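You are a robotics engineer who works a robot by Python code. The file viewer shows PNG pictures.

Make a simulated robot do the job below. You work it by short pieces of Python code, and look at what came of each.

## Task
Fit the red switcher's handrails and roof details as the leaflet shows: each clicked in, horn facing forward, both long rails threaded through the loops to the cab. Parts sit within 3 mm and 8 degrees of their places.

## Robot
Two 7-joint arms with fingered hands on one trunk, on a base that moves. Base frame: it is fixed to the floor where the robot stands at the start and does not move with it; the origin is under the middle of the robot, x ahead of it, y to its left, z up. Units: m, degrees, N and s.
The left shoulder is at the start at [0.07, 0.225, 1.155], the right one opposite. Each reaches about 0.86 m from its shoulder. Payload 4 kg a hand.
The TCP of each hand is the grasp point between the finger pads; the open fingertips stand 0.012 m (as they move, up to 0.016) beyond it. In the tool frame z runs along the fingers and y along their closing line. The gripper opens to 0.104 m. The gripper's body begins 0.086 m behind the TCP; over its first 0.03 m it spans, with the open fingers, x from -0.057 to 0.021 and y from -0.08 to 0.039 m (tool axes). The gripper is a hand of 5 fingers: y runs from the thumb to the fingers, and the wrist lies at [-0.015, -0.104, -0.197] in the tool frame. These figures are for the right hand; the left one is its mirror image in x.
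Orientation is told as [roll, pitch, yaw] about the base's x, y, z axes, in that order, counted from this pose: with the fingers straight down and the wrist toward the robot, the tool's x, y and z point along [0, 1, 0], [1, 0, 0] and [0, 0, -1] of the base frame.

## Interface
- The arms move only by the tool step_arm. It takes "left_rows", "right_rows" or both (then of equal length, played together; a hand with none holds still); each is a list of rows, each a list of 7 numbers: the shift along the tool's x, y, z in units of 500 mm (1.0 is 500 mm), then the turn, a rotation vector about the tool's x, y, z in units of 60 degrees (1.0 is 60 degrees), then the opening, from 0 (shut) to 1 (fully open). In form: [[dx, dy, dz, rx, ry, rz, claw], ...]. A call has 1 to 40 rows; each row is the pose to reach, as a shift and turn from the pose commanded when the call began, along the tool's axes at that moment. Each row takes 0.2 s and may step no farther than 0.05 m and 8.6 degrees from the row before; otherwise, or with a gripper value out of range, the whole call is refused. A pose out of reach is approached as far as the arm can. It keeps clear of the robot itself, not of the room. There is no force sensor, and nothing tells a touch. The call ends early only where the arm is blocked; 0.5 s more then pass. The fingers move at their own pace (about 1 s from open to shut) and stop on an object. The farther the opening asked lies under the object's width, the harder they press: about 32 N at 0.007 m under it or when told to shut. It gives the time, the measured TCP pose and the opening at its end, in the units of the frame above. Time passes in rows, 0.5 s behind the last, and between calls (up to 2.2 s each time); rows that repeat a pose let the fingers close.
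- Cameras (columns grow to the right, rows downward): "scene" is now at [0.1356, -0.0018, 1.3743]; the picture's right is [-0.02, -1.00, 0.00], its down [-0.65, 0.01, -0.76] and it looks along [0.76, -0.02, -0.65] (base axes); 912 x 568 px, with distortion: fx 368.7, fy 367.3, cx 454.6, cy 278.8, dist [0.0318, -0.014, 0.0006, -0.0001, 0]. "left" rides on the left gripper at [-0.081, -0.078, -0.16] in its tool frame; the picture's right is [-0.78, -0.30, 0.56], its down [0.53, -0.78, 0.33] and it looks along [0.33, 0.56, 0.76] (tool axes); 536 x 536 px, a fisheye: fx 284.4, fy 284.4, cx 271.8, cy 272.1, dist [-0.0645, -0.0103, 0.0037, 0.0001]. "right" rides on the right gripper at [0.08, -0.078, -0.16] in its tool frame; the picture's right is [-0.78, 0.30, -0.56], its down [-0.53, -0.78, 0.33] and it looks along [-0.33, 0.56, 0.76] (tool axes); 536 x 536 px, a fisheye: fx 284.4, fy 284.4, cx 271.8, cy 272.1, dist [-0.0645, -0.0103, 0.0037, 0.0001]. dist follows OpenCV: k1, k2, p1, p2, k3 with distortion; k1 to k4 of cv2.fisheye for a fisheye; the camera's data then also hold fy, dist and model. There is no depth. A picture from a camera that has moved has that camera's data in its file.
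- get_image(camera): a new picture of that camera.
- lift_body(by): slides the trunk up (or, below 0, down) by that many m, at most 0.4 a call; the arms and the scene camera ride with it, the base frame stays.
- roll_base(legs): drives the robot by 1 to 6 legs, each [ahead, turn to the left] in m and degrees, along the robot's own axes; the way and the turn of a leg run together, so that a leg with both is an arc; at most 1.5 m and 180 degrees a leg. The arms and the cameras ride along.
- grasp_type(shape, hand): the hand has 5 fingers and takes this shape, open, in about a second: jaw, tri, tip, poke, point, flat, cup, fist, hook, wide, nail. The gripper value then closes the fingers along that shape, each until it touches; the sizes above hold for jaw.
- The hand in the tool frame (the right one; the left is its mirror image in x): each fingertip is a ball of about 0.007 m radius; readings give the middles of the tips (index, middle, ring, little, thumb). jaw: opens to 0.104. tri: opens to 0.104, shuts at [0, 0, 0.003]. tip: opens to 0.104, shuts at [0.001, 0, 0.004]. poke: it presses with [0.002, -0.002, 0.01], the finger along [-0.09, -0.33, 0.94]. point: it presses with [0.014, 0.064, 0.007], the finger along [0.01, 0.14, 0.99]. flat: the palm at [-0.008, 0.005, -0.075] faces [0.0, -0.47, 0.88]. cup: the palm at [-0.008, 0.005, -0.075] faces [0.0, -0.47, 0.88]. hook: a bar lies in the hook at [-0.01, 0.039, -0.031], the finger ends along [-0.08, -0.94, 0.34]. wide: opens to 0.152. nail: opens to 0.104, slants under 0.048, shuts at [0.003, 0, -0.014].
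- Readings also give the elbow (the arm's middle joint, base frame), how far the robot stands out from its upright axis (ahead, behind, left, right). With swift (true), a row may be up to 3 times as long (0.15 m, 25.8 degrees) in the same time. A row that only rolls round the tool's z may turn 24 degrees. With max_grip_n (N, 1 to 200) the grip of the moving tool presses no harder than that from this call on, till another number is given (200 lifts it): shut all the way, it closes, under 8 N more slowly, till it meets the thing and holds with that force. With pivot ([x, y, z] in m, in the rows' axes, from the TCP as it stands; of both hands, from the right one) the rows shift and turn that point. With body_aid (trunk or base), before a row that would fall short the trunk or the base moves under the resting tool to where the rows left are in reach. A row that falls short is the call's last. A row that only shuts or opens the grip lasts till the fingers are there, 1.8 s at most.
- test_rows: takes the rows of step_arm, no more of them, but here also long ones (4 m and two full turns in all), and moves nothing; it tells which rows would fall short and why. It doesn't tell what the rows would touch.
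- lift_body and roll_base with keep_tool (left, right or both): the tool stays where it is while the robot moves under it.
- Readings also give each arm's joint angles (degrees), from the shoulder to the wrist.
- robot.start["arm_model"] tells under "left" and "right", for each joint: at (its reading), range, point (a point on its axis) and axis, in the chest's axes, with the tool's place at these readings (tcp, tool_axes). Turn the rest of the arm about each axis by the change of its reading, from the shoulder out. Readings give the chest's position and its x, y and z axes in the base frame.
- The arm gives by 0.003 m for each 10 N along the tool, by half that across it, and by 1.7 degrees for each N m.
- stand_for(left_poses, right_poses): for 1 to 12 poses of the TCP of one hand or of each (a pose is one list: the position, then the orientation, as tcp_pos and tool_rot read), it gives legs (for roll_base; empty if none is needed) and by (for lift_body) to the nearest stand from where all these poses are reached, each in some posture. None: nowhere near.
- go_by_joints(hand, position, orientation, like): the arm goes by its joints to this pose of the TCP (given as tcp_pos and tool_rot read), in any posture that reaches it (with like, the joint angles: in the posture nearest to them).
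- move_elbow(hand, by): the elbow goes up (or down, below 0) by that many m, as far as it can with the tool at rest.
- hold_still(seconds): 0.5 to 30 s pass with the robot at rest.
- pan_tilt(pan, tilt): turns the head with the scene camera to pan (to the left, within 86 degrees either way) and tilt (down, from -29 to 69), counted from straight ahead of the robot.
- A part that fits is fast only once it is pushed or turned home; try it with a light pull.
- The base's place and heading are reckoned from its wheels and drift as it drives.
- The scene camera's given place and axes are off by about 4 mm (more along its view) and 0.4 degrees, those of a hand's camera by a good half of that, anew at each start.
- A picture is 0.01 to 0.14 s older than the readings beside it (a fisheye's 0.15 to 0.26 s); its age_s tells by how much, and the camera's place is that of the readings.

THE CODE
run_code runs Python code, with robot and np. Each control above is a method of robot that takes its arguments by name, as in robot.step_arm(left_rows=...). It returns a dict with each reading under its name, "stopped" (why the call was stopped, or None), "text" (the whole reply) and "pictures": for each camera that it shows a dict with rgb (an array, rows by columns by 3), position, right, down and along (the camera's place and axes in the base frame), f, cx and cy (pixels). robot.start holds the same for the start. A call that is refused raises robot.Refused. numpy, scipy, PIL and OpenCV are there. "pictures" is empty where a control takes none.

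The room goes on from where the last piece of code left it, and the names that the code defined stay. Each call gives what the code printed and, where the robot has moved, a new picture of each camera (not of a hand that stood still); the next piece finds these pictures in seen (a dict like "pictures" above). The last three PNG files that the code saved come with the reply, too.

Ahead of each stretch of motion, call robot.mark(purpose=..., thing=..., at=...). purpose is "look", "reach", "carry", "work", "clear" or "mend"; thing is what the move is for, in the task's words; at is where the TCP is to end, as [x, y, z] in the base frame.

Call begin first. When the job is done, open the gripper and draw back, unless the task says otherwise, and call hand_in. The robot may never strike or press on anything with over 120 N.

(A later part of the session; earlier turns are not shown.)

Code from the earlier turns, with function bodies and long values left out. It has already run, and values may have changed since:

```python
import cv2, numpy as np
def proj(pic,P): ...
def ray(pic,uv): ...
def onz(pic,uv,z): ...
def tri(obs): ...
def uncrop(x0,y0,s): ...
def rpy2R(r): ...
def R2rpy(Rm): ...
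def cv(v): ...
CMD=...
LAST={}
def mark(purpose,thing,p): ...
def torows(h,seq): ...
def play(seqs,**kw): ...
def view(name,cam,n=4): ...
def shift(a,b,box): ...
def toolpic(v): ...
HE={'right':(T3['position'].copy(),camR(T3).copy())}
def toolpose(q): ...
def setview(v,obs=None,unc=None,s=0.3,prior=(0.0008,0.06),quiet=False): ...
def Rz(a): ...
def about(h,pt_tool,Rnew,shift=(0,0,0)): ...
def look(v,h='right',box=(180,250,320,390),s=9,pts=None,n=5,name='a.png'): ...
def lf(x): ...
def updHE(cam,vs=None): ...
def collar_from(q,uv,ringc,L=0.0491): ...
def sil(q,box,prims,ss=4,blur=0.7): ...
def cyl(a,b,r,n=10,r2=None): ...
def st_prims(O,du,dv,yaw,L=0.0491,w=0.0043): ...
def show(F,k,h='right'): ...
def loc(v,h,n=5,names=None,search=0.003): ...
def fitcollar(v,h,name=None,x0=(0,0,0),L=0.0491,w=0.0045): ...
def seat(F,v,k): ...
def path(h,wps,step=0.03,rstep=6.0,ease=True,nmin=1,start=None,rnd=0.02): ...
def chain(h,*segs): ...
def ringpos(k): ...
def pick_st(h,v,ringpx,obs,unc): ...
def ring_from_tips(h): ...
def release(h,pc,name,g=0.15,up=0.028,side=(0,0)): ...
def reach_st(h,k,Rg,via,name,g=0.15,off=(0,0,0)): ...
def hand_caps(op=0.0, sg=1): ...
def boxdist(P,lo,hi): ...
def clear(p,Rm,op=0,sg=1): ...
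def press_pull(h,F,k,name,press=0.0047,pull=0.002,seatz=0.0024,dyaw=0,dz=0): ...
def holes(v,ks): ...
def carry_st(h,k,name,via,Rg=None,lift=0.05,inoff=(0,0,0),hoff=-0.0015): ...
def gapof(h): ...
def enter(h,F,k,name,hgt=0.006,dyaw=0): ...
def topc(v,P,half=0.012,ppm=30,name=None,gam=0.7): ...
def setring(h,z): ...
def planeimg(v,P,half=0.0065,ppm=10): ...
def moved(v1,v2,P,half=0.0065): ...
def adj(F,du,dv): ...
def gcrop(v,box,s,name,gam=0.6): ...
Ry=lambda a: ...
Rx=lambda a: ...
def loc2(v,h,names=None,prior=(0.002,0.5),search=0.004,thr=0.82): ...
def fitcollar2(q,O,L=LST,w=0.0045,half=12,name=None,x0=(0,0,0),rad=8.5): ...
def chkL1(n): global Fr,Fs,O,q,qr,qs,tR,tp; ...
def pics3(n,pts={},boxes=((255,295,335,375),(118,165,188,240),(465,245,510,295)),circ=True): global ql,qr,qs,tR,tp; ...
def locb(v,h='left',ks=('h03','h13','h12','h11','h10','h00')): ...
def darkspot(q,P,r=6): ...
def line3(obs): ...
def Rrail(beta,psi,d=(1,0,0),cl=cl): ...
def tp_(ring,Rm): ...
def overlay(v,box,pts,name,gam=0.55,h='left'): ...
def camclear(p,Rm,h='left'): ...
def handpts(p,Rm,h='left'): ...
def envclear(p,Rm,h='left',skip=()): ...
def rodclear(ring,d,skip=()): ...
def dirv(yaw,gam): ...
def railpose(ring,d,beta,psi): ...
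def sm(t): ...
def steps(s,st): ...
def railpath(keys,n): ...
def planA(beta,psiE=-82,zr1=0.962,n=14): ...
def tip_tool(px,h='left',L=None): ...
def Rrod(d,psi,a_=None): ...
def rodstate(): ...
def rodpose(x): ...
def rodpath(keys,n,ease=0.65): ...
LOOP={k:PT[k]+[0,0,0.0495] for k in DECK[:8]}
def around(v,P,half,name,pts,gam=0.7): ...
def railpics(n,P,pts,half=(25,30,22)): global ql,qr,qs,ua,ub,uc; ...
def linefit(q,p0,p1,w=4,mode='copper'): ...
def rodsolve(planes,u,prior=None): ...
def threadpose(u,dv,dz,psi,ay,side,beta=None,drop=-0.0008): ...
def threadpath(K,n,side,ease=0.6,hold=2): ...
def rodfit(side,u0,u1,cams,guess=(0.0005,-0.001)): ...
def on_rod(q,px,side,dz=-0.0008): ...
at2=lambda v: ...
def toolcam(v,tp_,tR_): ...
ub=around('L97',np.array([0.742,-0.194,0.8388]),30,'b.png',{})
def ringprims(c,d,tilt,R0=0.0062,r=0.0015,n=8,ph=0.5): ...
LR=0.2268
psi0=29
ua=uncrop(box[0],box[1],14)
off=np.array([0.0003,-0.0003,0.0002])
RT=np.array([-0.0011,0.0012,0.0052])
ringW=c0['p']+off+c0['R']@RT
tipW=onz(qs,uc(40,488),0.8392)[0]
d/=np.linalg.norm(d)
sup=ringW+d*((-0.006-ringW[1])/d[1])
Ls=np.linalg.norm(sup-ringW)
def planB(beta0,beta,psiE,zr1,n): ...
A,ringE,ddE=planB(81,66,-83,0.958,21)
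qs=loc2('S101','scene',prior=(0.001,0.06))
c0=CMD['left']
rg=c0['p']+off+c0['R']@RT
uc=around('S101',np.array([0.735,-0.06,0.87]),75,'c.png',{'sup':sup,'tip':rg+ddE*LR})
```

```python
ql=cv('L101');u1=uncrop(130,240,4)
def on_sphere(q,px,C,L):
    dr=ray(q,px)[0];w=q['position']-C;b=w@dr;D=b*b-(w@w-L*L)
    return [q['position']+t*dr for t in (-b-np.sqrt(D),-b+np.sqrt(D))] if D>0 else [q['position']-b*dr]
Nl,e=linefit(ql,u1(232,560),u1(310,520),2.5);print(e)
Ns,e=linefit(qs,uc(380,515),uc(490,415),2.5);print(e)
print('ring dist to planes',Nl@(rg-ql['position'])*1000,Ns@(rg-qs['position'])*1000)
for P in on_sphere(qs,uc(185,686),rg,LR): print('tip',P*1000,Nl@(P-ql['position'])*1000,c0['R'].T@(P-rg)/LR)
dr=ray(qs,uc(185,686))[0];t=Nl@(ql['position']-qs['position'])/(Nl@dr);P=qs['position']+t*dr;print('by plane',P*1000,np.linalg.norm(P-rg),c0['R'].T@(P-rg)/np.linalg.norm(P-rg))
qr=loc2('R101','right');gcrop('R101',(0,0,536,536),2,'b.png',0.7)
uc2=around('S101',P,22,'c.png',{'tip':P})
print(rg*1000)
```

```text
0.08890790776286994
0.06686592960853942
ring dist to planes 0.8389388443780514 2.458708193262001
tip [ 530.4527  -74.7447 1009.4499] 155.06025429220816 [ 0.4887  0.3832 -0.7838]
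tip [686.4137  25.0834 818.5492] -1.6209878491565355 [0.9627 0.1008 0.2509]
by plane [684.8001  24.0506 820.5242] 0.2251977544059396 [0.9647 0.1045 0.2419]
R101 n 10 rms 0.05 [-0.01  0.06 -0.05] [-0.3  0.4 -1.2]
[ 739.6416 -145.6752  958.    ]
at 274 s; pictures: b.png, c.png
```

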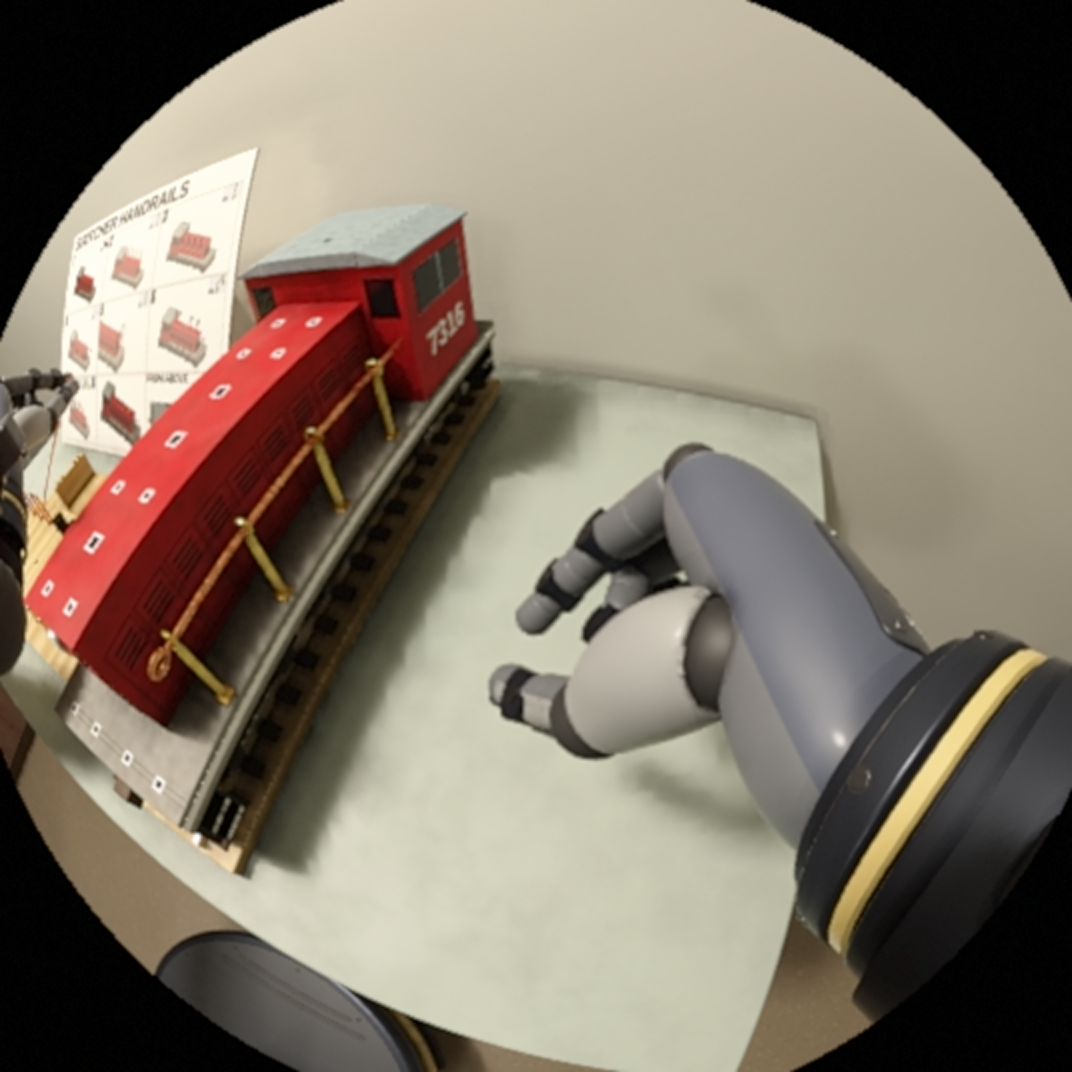

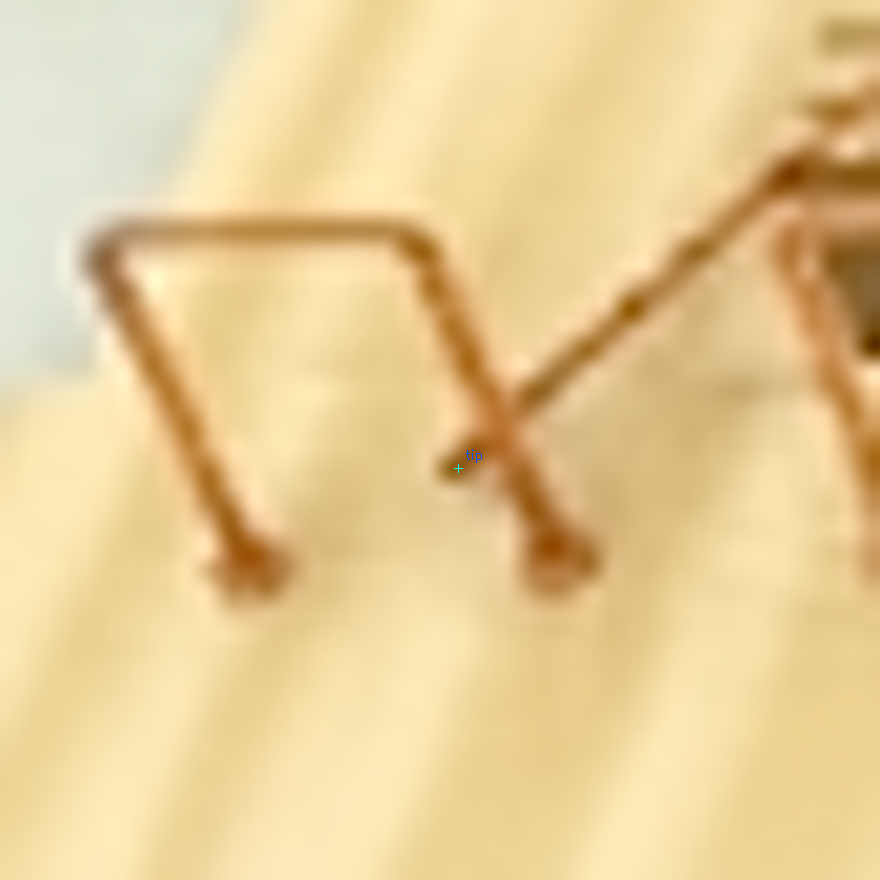

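```python
a=np.array([0.9637,0.102,0.2465]);a/=np.linalg.norm(a);LR=0.2268
print(np.round(rodstate(),4),LOOP['L4']*1000,LOOP['L1']*1000)
L4=LOOP['L4'];gE=8;ringT=L4+[-0.018,0,0]-dirv(0,gE)*LR
keys=[[0.738,-0.147,0.985,103,33,-84],[0.70,-0.18,1.0,88,20,-85],[0.55,-0.25,0.99,66,9,-86],[0.41,-0.30,0.972,28,8,-86],[*ringT,0,gE,-86]]
S,X=rodpath(keys,28);print(steps(S,(c0['p'],c0['R'])))
for x,s in list(zip(X,S))[::2]+[(X[-1],S[-1])]:
    rc=rodclear(x[:3],dirv(x[3],x[4]));e=envclear(s[0],s[1]);print(np.round(x[:3]*1000),np.round(x[3:]),np.round((x[:3]+dirv(x[3],x[4])*LR)*1000),sorted(rc.items(),key=lambda k:k[1])[:2],min(e.items(),key=lambda k:k[1]))
pr=np.array([0.635,-0.49,0.975]);Rr=rpy2R([25,-3,0]);P,M=HE['right'];cam=pr+Rr@P;f=(cam[2]-0.9512)/(cam[2]-L4[2]);print('cam',cam*1000,'edge',(cam+f*(L4-cam))*1000,envclear(pr,Rr,'right'))
SR=path('right',[(pr,Rr,0.12)],nmin=14);SR=[(CMD['right']['p'],CMD['right']['R'],0.12)]*12+SR;SR+=[SR[-1]]*(len(S)-len(SR))
t=robot.test_rows(left_rows=torows('left',S),right_rows=torows('right',SR));print(t['text'][:600])
```

```text
[  0.7396  -0.1457   0.958  107.6147  37.8214 -75.1   ] [ 613.8116 -319.2914  926.6648] [ 793.8112 -319.6748  926.6648]
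[(5, np.float64(1.9)), (7, np.float64(2.4)), (7, np.float64(2.5)), (6, np.float64(2.3)), (6, np.float64(3.1)), (10, np.float64(4.2)), (14, np.float64(5.0)), (17, np.float64(5.2)), (19, np.float64(4.8)), (29, np.float64(4.9)), (36, np.float64(5.0)), (39, np.float64(5.0)), (36, np.float64(4.9)), (29, np.float64(5.2)), (27, np.float64(5.6)), (26, np.float64(5.9)), (24, np.float64(6.0)), (21, np.float64(5.9)), (18, np.float64(5.7)), (13, np.float64(5.4)), (10, np.float64(5.0)), (9, np.float64(4.7)), (8, np.float64(4.3)), (6, np.float64(3.9)), (5, np.float64(3.5)), (3, np.float64(3.0)), (2, np.float64(2.5)), (1, np.float64(1.9))]
[ 740. -146.  964.] [107.  37. -77.] [687.  27. 827.] [('parts', -2), ('hoops', 6)] ('stL', 18)
[ 739. -146.  978.] [105.  35. -82.] [691.  34. 849.] [('parts', 1), ('hoops', 11)] ('stL', 14)
[ 736. -149.  989.] [101.  31. -84.] [699.  42. 873.] [('hoops', 19), ('parts', 25)] ('deck', 24)
[ 719. -165.  997.] [ 94.  25. -85.] [705.  41. 903.] [('hoops', 42), ('parts', 56)] ('hood', 30)
[ 690. -186. 1000.] [ 86.  19. -85.] [706.  28. 928.] [('hoops', 64), ('parts', 80)] ('hood', 45)
[ 631. -216.  996.] [ 77.  13. -86.] [680.   0. 946.] [('hoops', 76), ('parts', 98)] ('deck', 83)
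[ 563. -245.  991.] [ 68.   9. -86.] [645. -37. 955.] [('hoops', 88), ('stL', 100)] ('stL', 91)
[ 509. -265.  986.] [ 57.   9. -86.] [630. -76. 952.] [('hoops', 95), ('parts', 105)] ('deck', 101)
[ 461. -281.  980.] [ 46.   8. -86.] [ 618. -121.  948.] [('parts', 101), ('hoops', 116)] ('deck', 116)
[ 424. -294.  975.] [ 34.   8. -86.] [ 610. -168.  943.] [('parts', 96), ('deck', 111)] ('deck', 135)
[ 402. -304.  970.] [ 24.   8. -86.] [ 607. -213.  938.] [('stL', 91), ('parts', 91)] ('deck', 149)
[ 386. -311.  966.] [ 15.   8. -86.] [ 603. -254.  934.] [('stL', 58), ('deck', 76)] ('table', 159)
[ 377. -316.  962.] [  7.   8. -86.] [ 599. -287.  930.] [('stL', 27), ('hood', 53)] ('table', 150)
[ 372. -318.  959.] [  2.   8. -86.] [ 597. -311.  928.] [('stL', 12), ('hood', 31)] ('table', 141)
[ 371. -319.  958.] [ -0.   8. -86.] [ 596. -319.  927.] [('stL', 12), ('hood', 24)] ('table', 137)
cam [ 548.4952 -484.2836 1151.1038] edge [ 606.6714 -337.328   951.2   ] {'cab': 173, 'roof': 168, 'roof2': 176, 'hood': 71, 'table': 166, 'deck': 96, 'stL': 159, 'stR': 52, 'board': 289, 'parts': 289, 'hoops': 442}
every row is in reach
left fingertips at the last pose, as now bent (base frame): [[0.426, -0.237, 0.961], [0.407, -0.176, 0.958], [0.418, -0.163, 0.953], [0.426, -0.153, 0.95], [0.424, -0.236, 0.951]]
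right fingertips at the last pose, as now bent (base frame): [[0.732, -0.348, 0.973], [0.719, -0.382, 1.014], [0.719, -0.4, 1.014], [0.721, -0.413, 1.016], [0.705, -0.355, 0.972]]
at 274 s; pictures: scene
```

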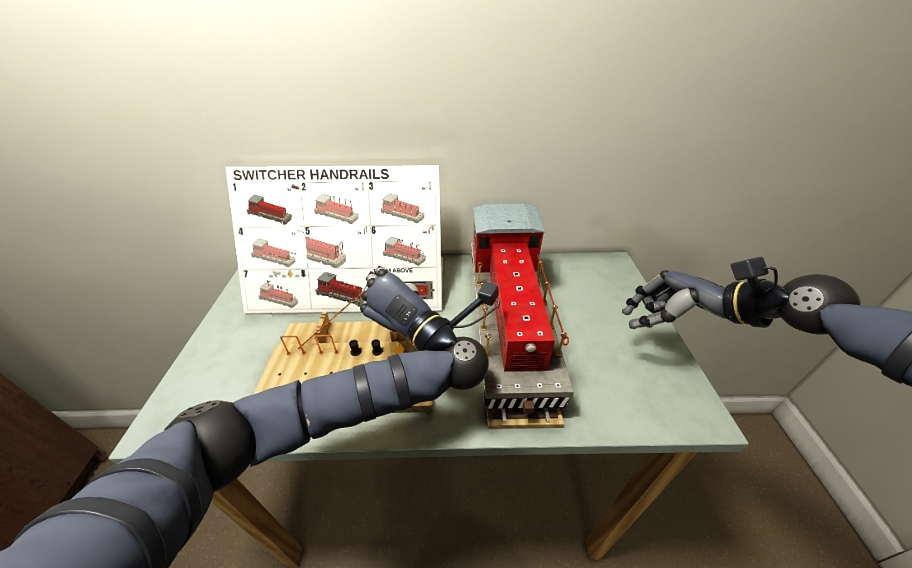

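```python
keys=[[0.738,-0.146,0.987,103,33,-77],[0.70,-0.178,1.002,88,20,-83],[0.55,-0.25,0.99,66,9,-87],[0.41,-0.30,0.972,28,8,-87],[*ringT,0,gE,-86]]
S,X=rodpath(keys,28);S+=[S[-1]]*2
print(min(min(envclear(s[0],s[1]).values()) for s in S),[rodclear(x[:3],dirv(x[3],x[4]))['hoops'] for x in X[:6]],max(x[1] for x in steps(S,(c0['p'],c0['R']))))
SR=SR+[SR[-1]]*(len(S)-len(SR))
t=robot.test_rows(left_rows=torows('left',S),right_rows=torows('right',SR));print(t['text'][:60])
if t['text'].startswith('every row'):
    mark('carry','second long rail',S[-1][0])
    r=play({'left':S,'right':SR});print(gapof('left'))
    tipP=np.array(rodstate()[:3])+CMD['left']['R']@a*LR
    railpics(102,L4-[0.01,0,0],{'tip':tipP,'L4':L4},half=(30,30,22))
```

```text
26 [7, 11, 15, 21, 31, 42] 5.8
every row is in reach
left fingertips at the last pose, as n
left cmd [ 370.4 -313.7  957.1] [-69.6 -76.1  -6.1] err [-0.1  1.8  0.6] [-0.15 -0.02  0.2 ] w 0.0003 t 279.6
right cmd [ 635. -490.  975.] [25. -3.  0.] err [-1.7  0.2  0.6] [ 0.   0.2 -0.1] w 0.0117 t 279.6
0.00897552226892675
R102 n 15 rms 0.06 [ 0.06  0.08 -0.13] [ 0.6 -0.7 -1.1]
S102 n 14 rms 0.07 [-0.04  0.01 -0.  ] [0.5 0.1 0. ]
at 280 s; pictures: scene, right, left, a.png, b.png, c.png
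```

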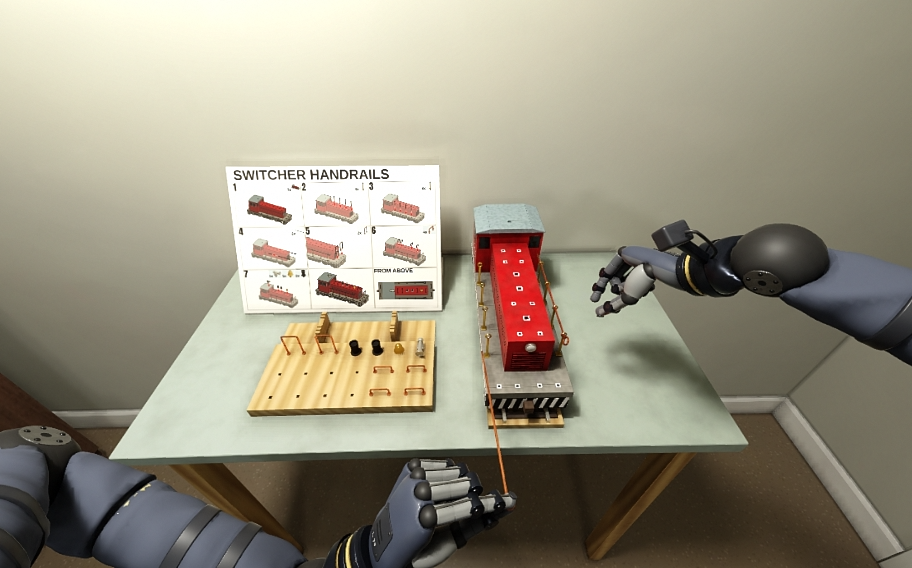

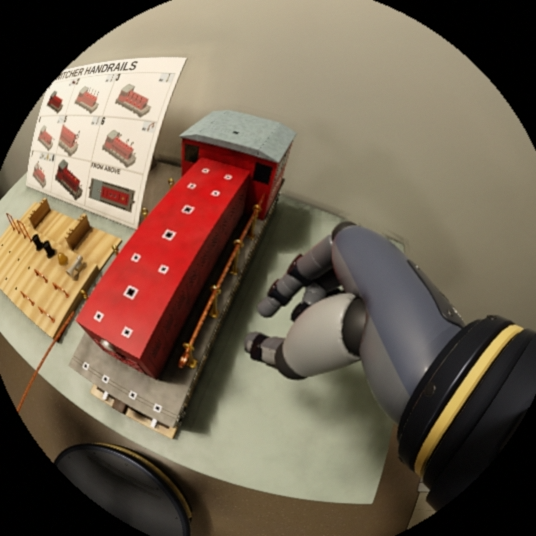

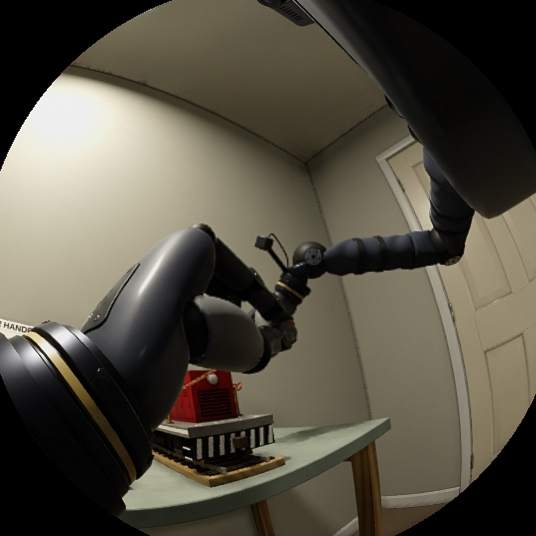

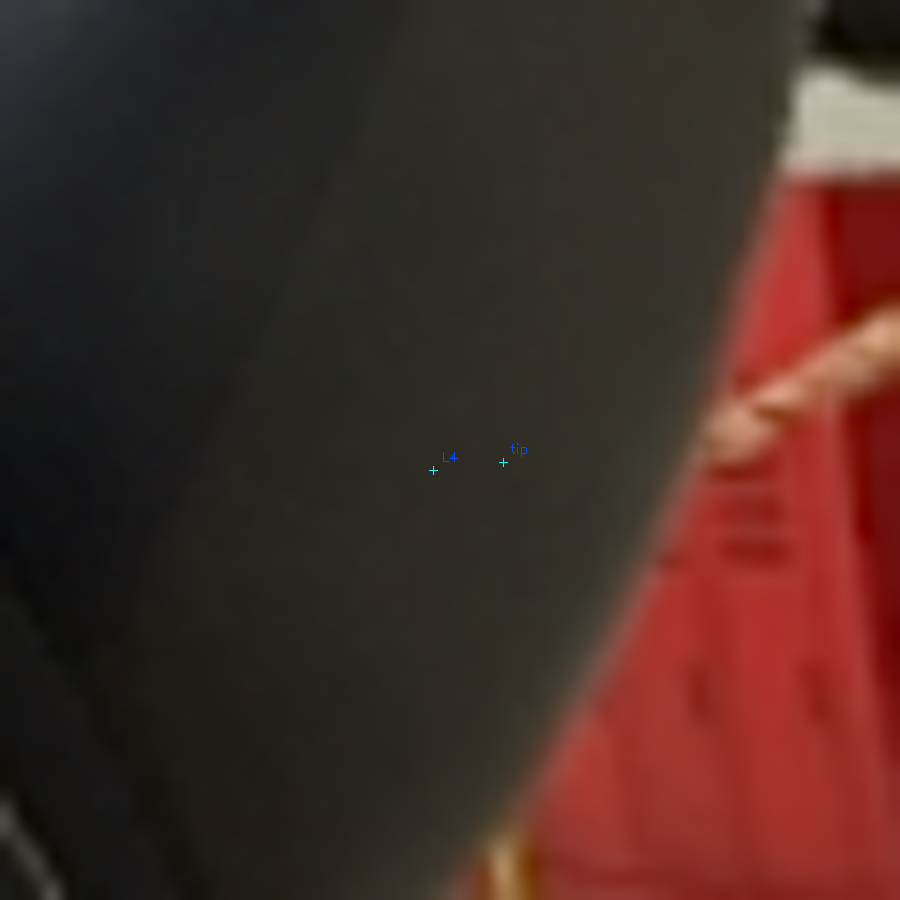

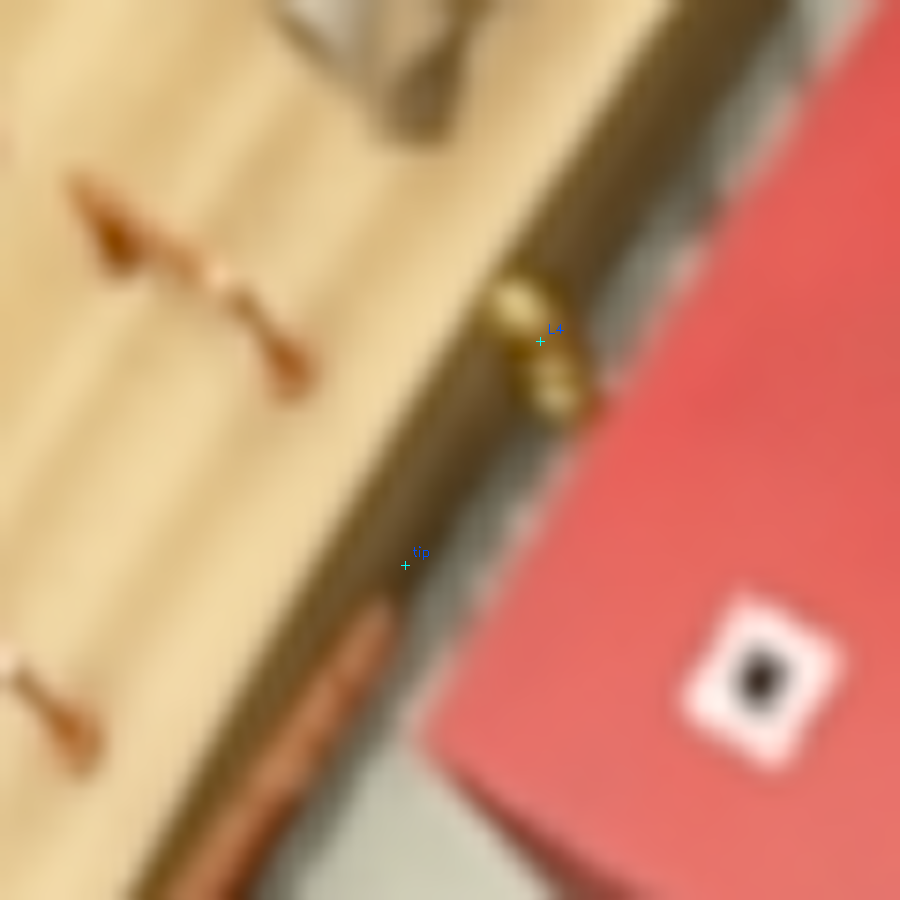

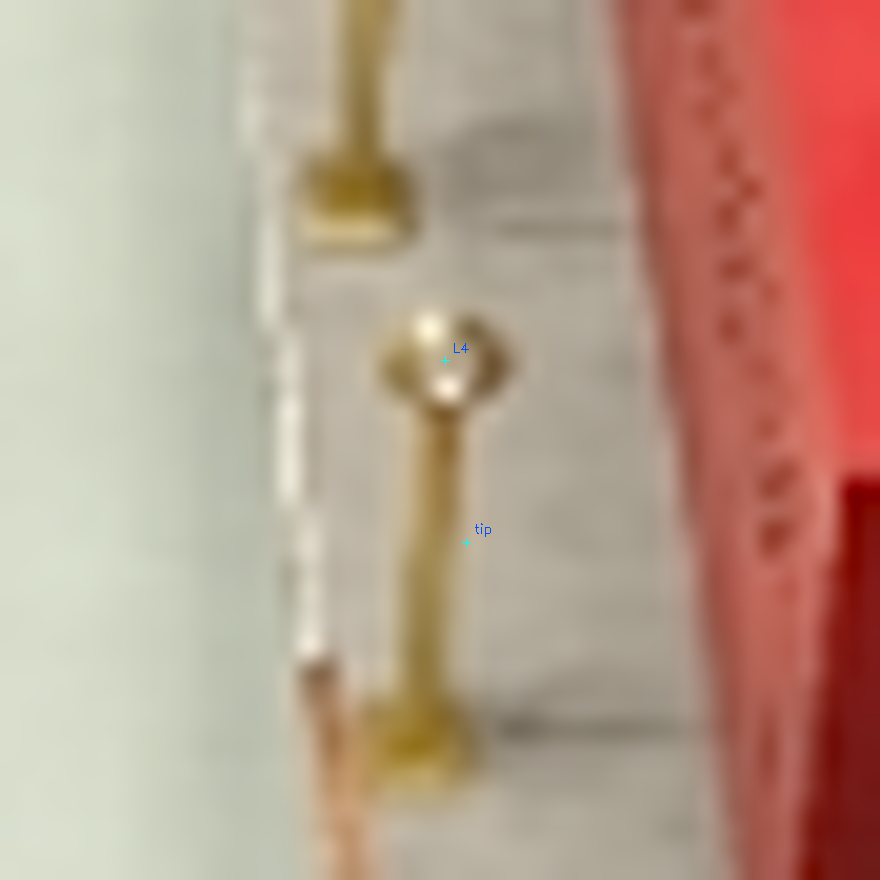

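```python
P,e=tri([(qr,ub(383,612)),(qs,uc(318,672))]);print(P*1000,e,(P-L4)*1000)
c0=CMD['left'];rg=c0['p']+off+c0['R']@RT;print(rg*1000,np.linalg.norm(P-rg),c0['R'].T@(P-rg)/np.linalg.norm(P-rg))
print('left proj',proj(ql,P),ua(720,440))
Nr,e1=linefit(qr,proj(qr,rg+(P-rg)*0.6)[0],proj(qr,rg+(P-rg)*0.9)[0],4);Ns,e2=linefit(qs,proj(qs,rg+(P-rg)*0.1)[0],proj(qs,rg+(P-rg)*0.4)[0],4)
print(e1,e2);PL=[(Nr,qr['position'],1),(Ns,qs['position'],1)]
for u in (rg[0],P[0]): print(rodsolve(PL,u)[0]*1000)
print(LAST['left_joints'] if 'left_joints' in LAST else [k for k in LAST])
```

```text
[ 595.3149 -308.6141  911.7381] [array([-0. , -0.1]), array([0. , 0.1])] [-18.4967  10.6772 -14.9267]
[ 371.2188 -319.2914  958.2293] 0.22911671461909616 [0.9783 0.036  0.2039]
left proj [[162.2626 400.2995]] [182.5333 387.8667]
0.4058956188610474 0.08472127595212275
[ 371.2188 -316.3525  952.3837]
[ 595.3149 -307.9485  911.3613]
['stopped', 'text', 'time_s', 'left_tcp_pos', 'left_tool_rot', 'left_gripper_width', 'left_shape', 'left_fingertips', 'left_joint angles', 'left_elbow', 'right_tcp_pos', 'right_tool_rot', 'right_gripper_width', 'right_shape', 'right_fingertips', 'right_joint angles', 'right_elbow', "left joints allow a turn about the tool's z of", "right joints allow a turn about the tool's z of", 'trunk travel left (down, up)', 'robot x, y, heading', 'stands out', 'chest position', 'chest axes', 'head pan, tilt', 'pictures']
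at 280 s; pictures: none, as the robot has not moved
```

```python
TT=c0['R'].T@(P-c0['p']-off);a=(TT-RT);LR=np.linalg.norm(a);a/=LR;print(np.round(rodstate(),4))
ringT=L4+[-0.007,0,0]-dirv(0,gE)*LR
S,X=rodpath([[*ringT,0,gE,-87]],6);S+=[S[-1]]*2;print(steps(S,(c0['p'],c0['R'])))
mark('carry','second long rail',S[-1][0])
r=play({'left':S});print(gapof('left'))
tipP=np.array(rodstate()[:3])+CMD['left']['R']@a*LR
railpics(103,L4-[0.005,0,0],{'tip':tipP,'L4':L4},half=(30,18,12))
```

```text
[  0.3712  -0.3193   0.9582   2.7278  11.7075 -85.6   ]
[(1, np.float64(0.5)), (2, np.float64(0.8)), (2, np.float64(1.0)), (2, np.float64(1.0)), (2, np.float64(0.8)), (1, np.float64(0.5)), (0, np.float64(0.0)), (0, np.float64(0.0))]
left cmd [ 379.4 -313.7  957.2] [-74.2 -79.9  -4. ] err [-0.5  0.2  0.3] [ 0.05  0.11 -0.04] w 0.0003 t 281.3
0.00897552226892675
R103 n 15 rms 0.05 [ 0.03  0.13 -0.15] [ 0.7 -0.6 -1.1]
S103 n 14 rms 0.07 [-0.03  0.01  0.  ] [0.5 0.1 0.1]
at 281 s; pictures: scene, left, a.png, b.png, c.png
```

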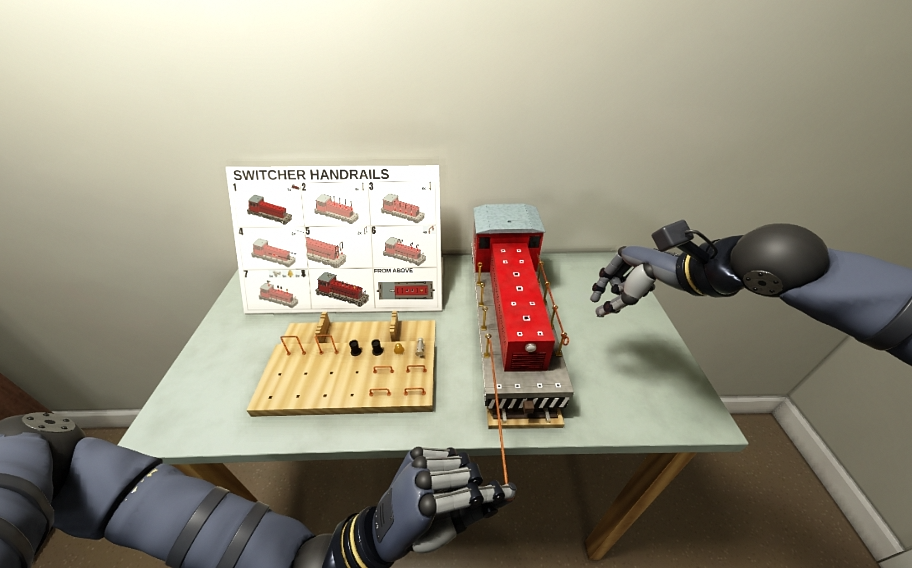

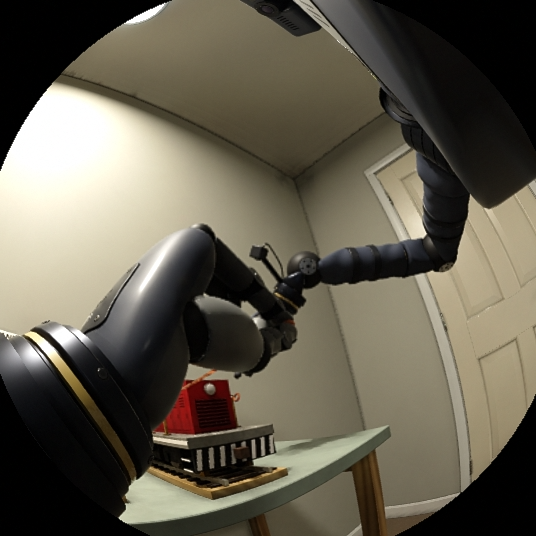

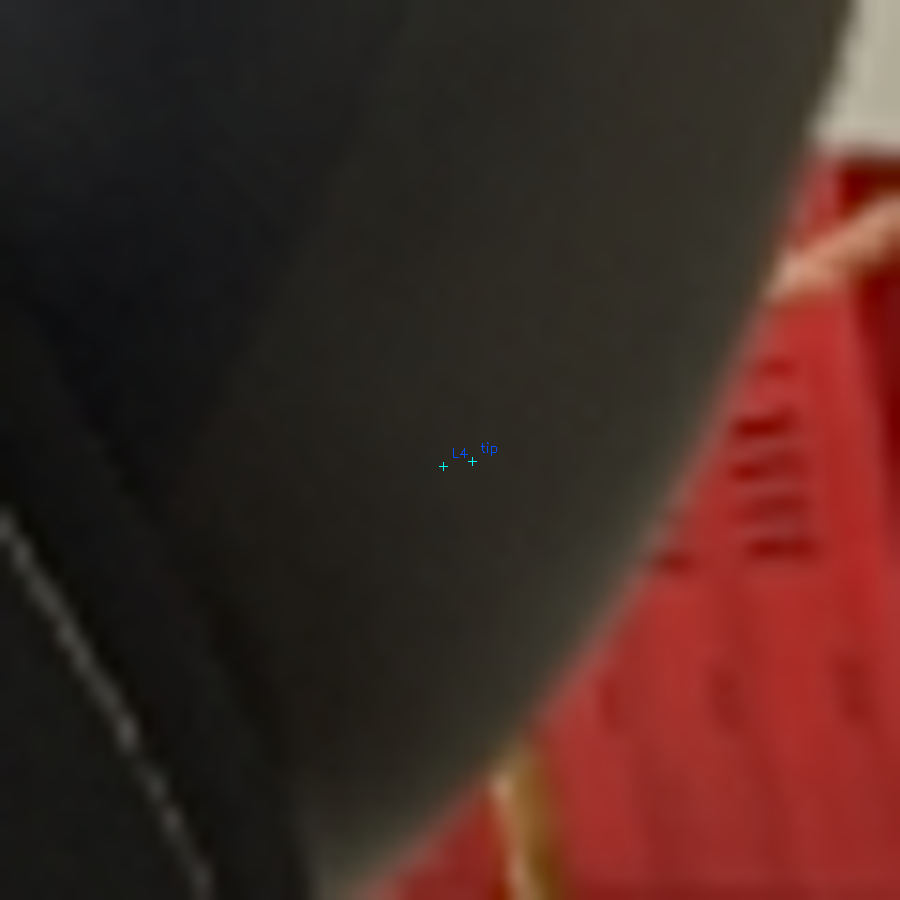

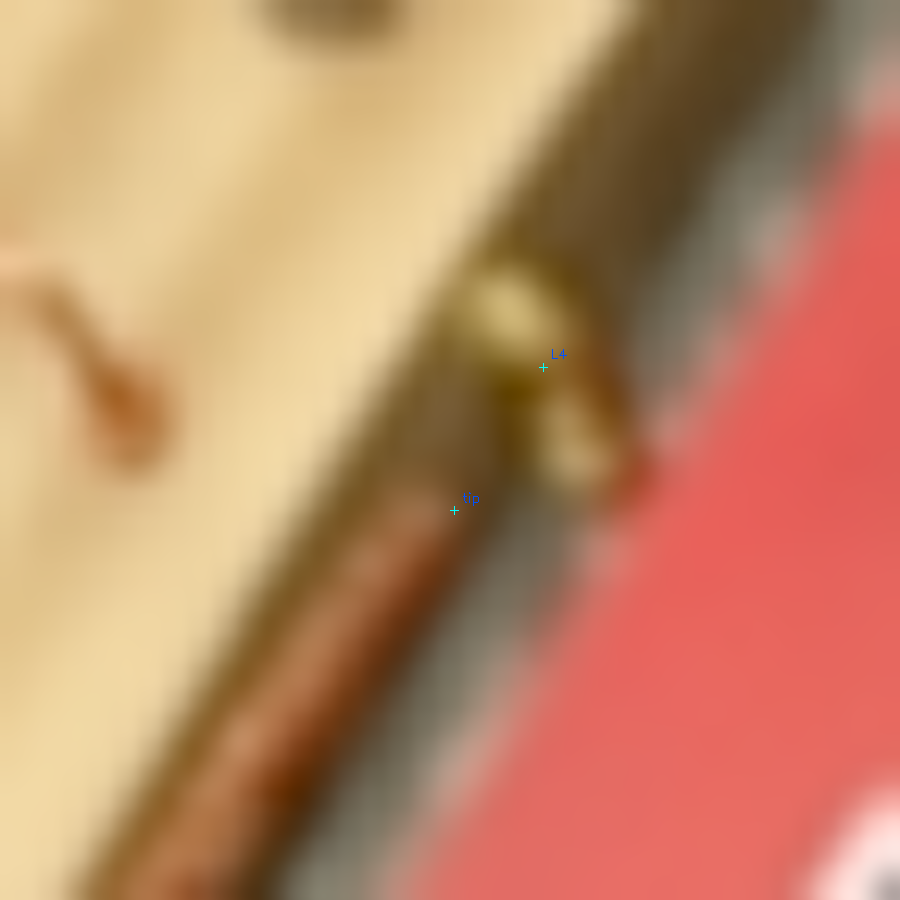

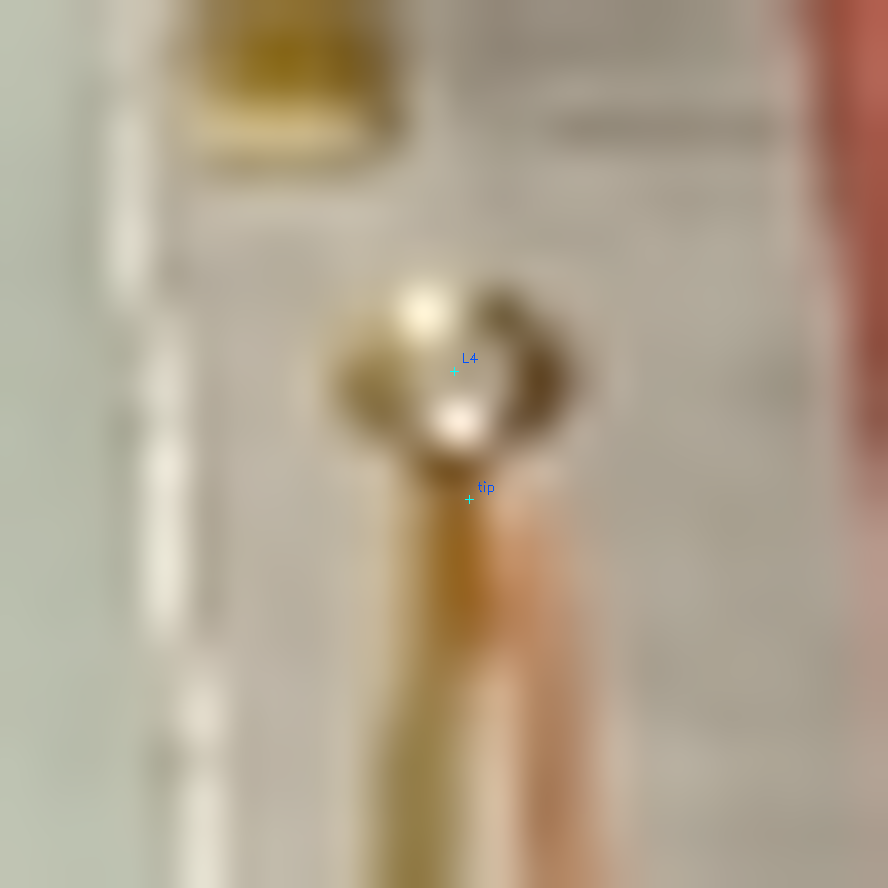

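```python
P,e=tri([(qr,ub(425,508)),(qs,uc(513,510))]);print(P*1000,e,(P-L4)*1000)
c0=CMD['left'];rg=c0['p']+off+c0['R']@RT
Ns,e2=linefit(qs,proj(qs,rg+(P-rg)*0.1)[0],proj(qs,rg+(P-rg)*0.4)[0],4);Ns2,e3=linefit(qs,proj(qs,rg+(P-rg)*0.72)[0],proj(qs,rg+(P-rg)*0.88)[0],2.5)
Nr=np.cross(ray(qr,ub(425,508))[0],ray(qr,ub(175,880))[0]);Nr/=np.linalg.norm(Nr)
Nr2,e1=linefit(qr,proj(qr,rg+(P-rg)*0.55)[0],proj(qr,rg+(P-rg)*0.8)[0],4);print(e1,e2,e3)
for A_,B_ in((Nr,Ns),(Nr,Ns2),(Nr2,Ns2)): print((rodsolve([(A_,qr['position'],1),(B_,qs['position'],1)],P[0])[0]-L4)*1000)
for B_ in (Ns,Ns2): print('scene plane at tip',B_@(P-qs['position'])*1000)
dW=(P-rg)/np.linalg.norm(P-rg)
ub2=around('R103',P-dW*0.015,30,'b.png',{'_%d'%i:P-dW*0.005*i for i in range(9)})
uc2=around('S103',P-dW*0.015,20,'c.png',{'_%d'%i:P-dW*0.005*i for i in range(9)})
```

```text
[ 604.9604 -320.442   929.1734] [array([0.1, 0.8]), array([-0.2, -0.4])] [-8.8512 -1.1506  2.5086]
0.09159773853357288 0.09112741559032818 0.09464097670346314
[-8.8512 -1.4762  3.8348]
[-8.8512 -1.6313  4.038 ]
[-8.8512 -1.8283  2.4632]
scene plane at tip 0.49075157079688314
scene plane at tip 0.666762226005232
at 281 s; pictures: b.png, c.png
```

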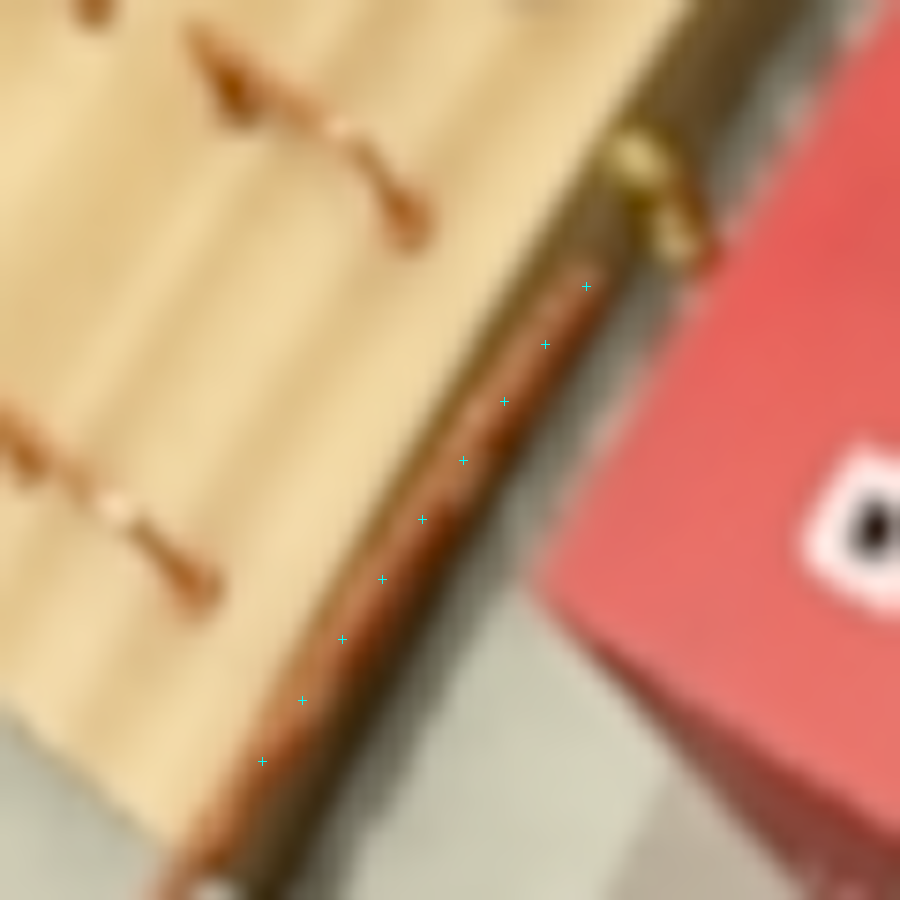

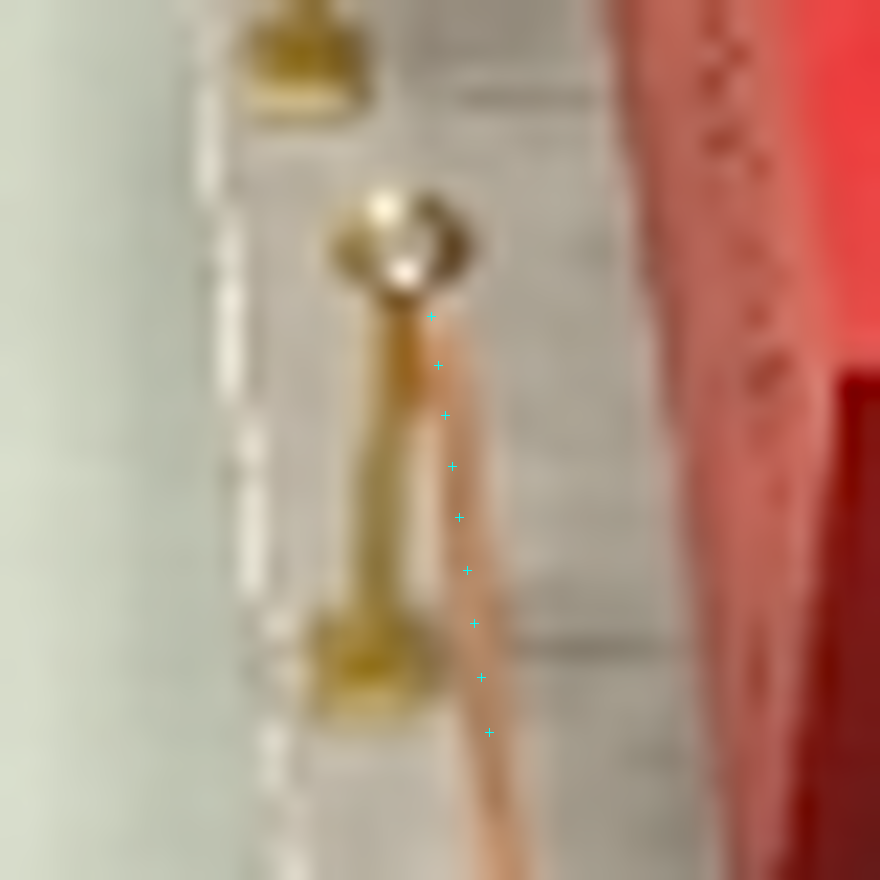

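```python
c0=CMD['left'];p=c0['p']+[0.003,0.0017,-0.0025]
r=play({'left':[(c0['p']+[0.001,0.0012,-0.0018],c0['R'],0),(p,c0['R'],0),(p,c0['R'],0),(p,c0['R'],0)]})
Pp=L4+[-0.0055,0,0.0002];rg=p+off+c0['R']@RT
railpics(104,L4-[0.005,0,0],{'tip':Pp,'L4':L4},half=(30,18,12))
Ns2,e3=linefit(qs,proj(qs,rg+(Pp-rg)*0.62)[0],proj(qs,rg+(Pp-rg)*0.84)[0],3);Nr2,e1=linefit(qr,proj(qr,rg+(Pp-rg)*0.55)[0],proj(qr,rg+(Pp-rg)*0.8)[0],4);print(e1,e3)
print((rodsolve([(Nr2,qr['position'],1),(Ns2,qs['position'],1)],Pp[0])[0]-L4)*1000)
```

```text
left cmd [ 382.4 -312.   954.7] [-74.2 -79.9  -4. ] err [ 0.7  2.3 -0.5] [ 0.07  0.11 -0.04] w 0.0003 t 282.2
R104 n 15 rms 0.05 [ 0.06  0.1  -0.14] [ 0.6 -0.6 -1.2]
S104 n 13 rms 0.07 [-0.03  0.01 -0.  ] [ 0.5  0.  -0.1]
0.09977643519747571 0.08391492327440568
[-5.5     0.9558 -2.1697]
at 282 s; pictures: scene, left, a.png, b.png, c.png
```

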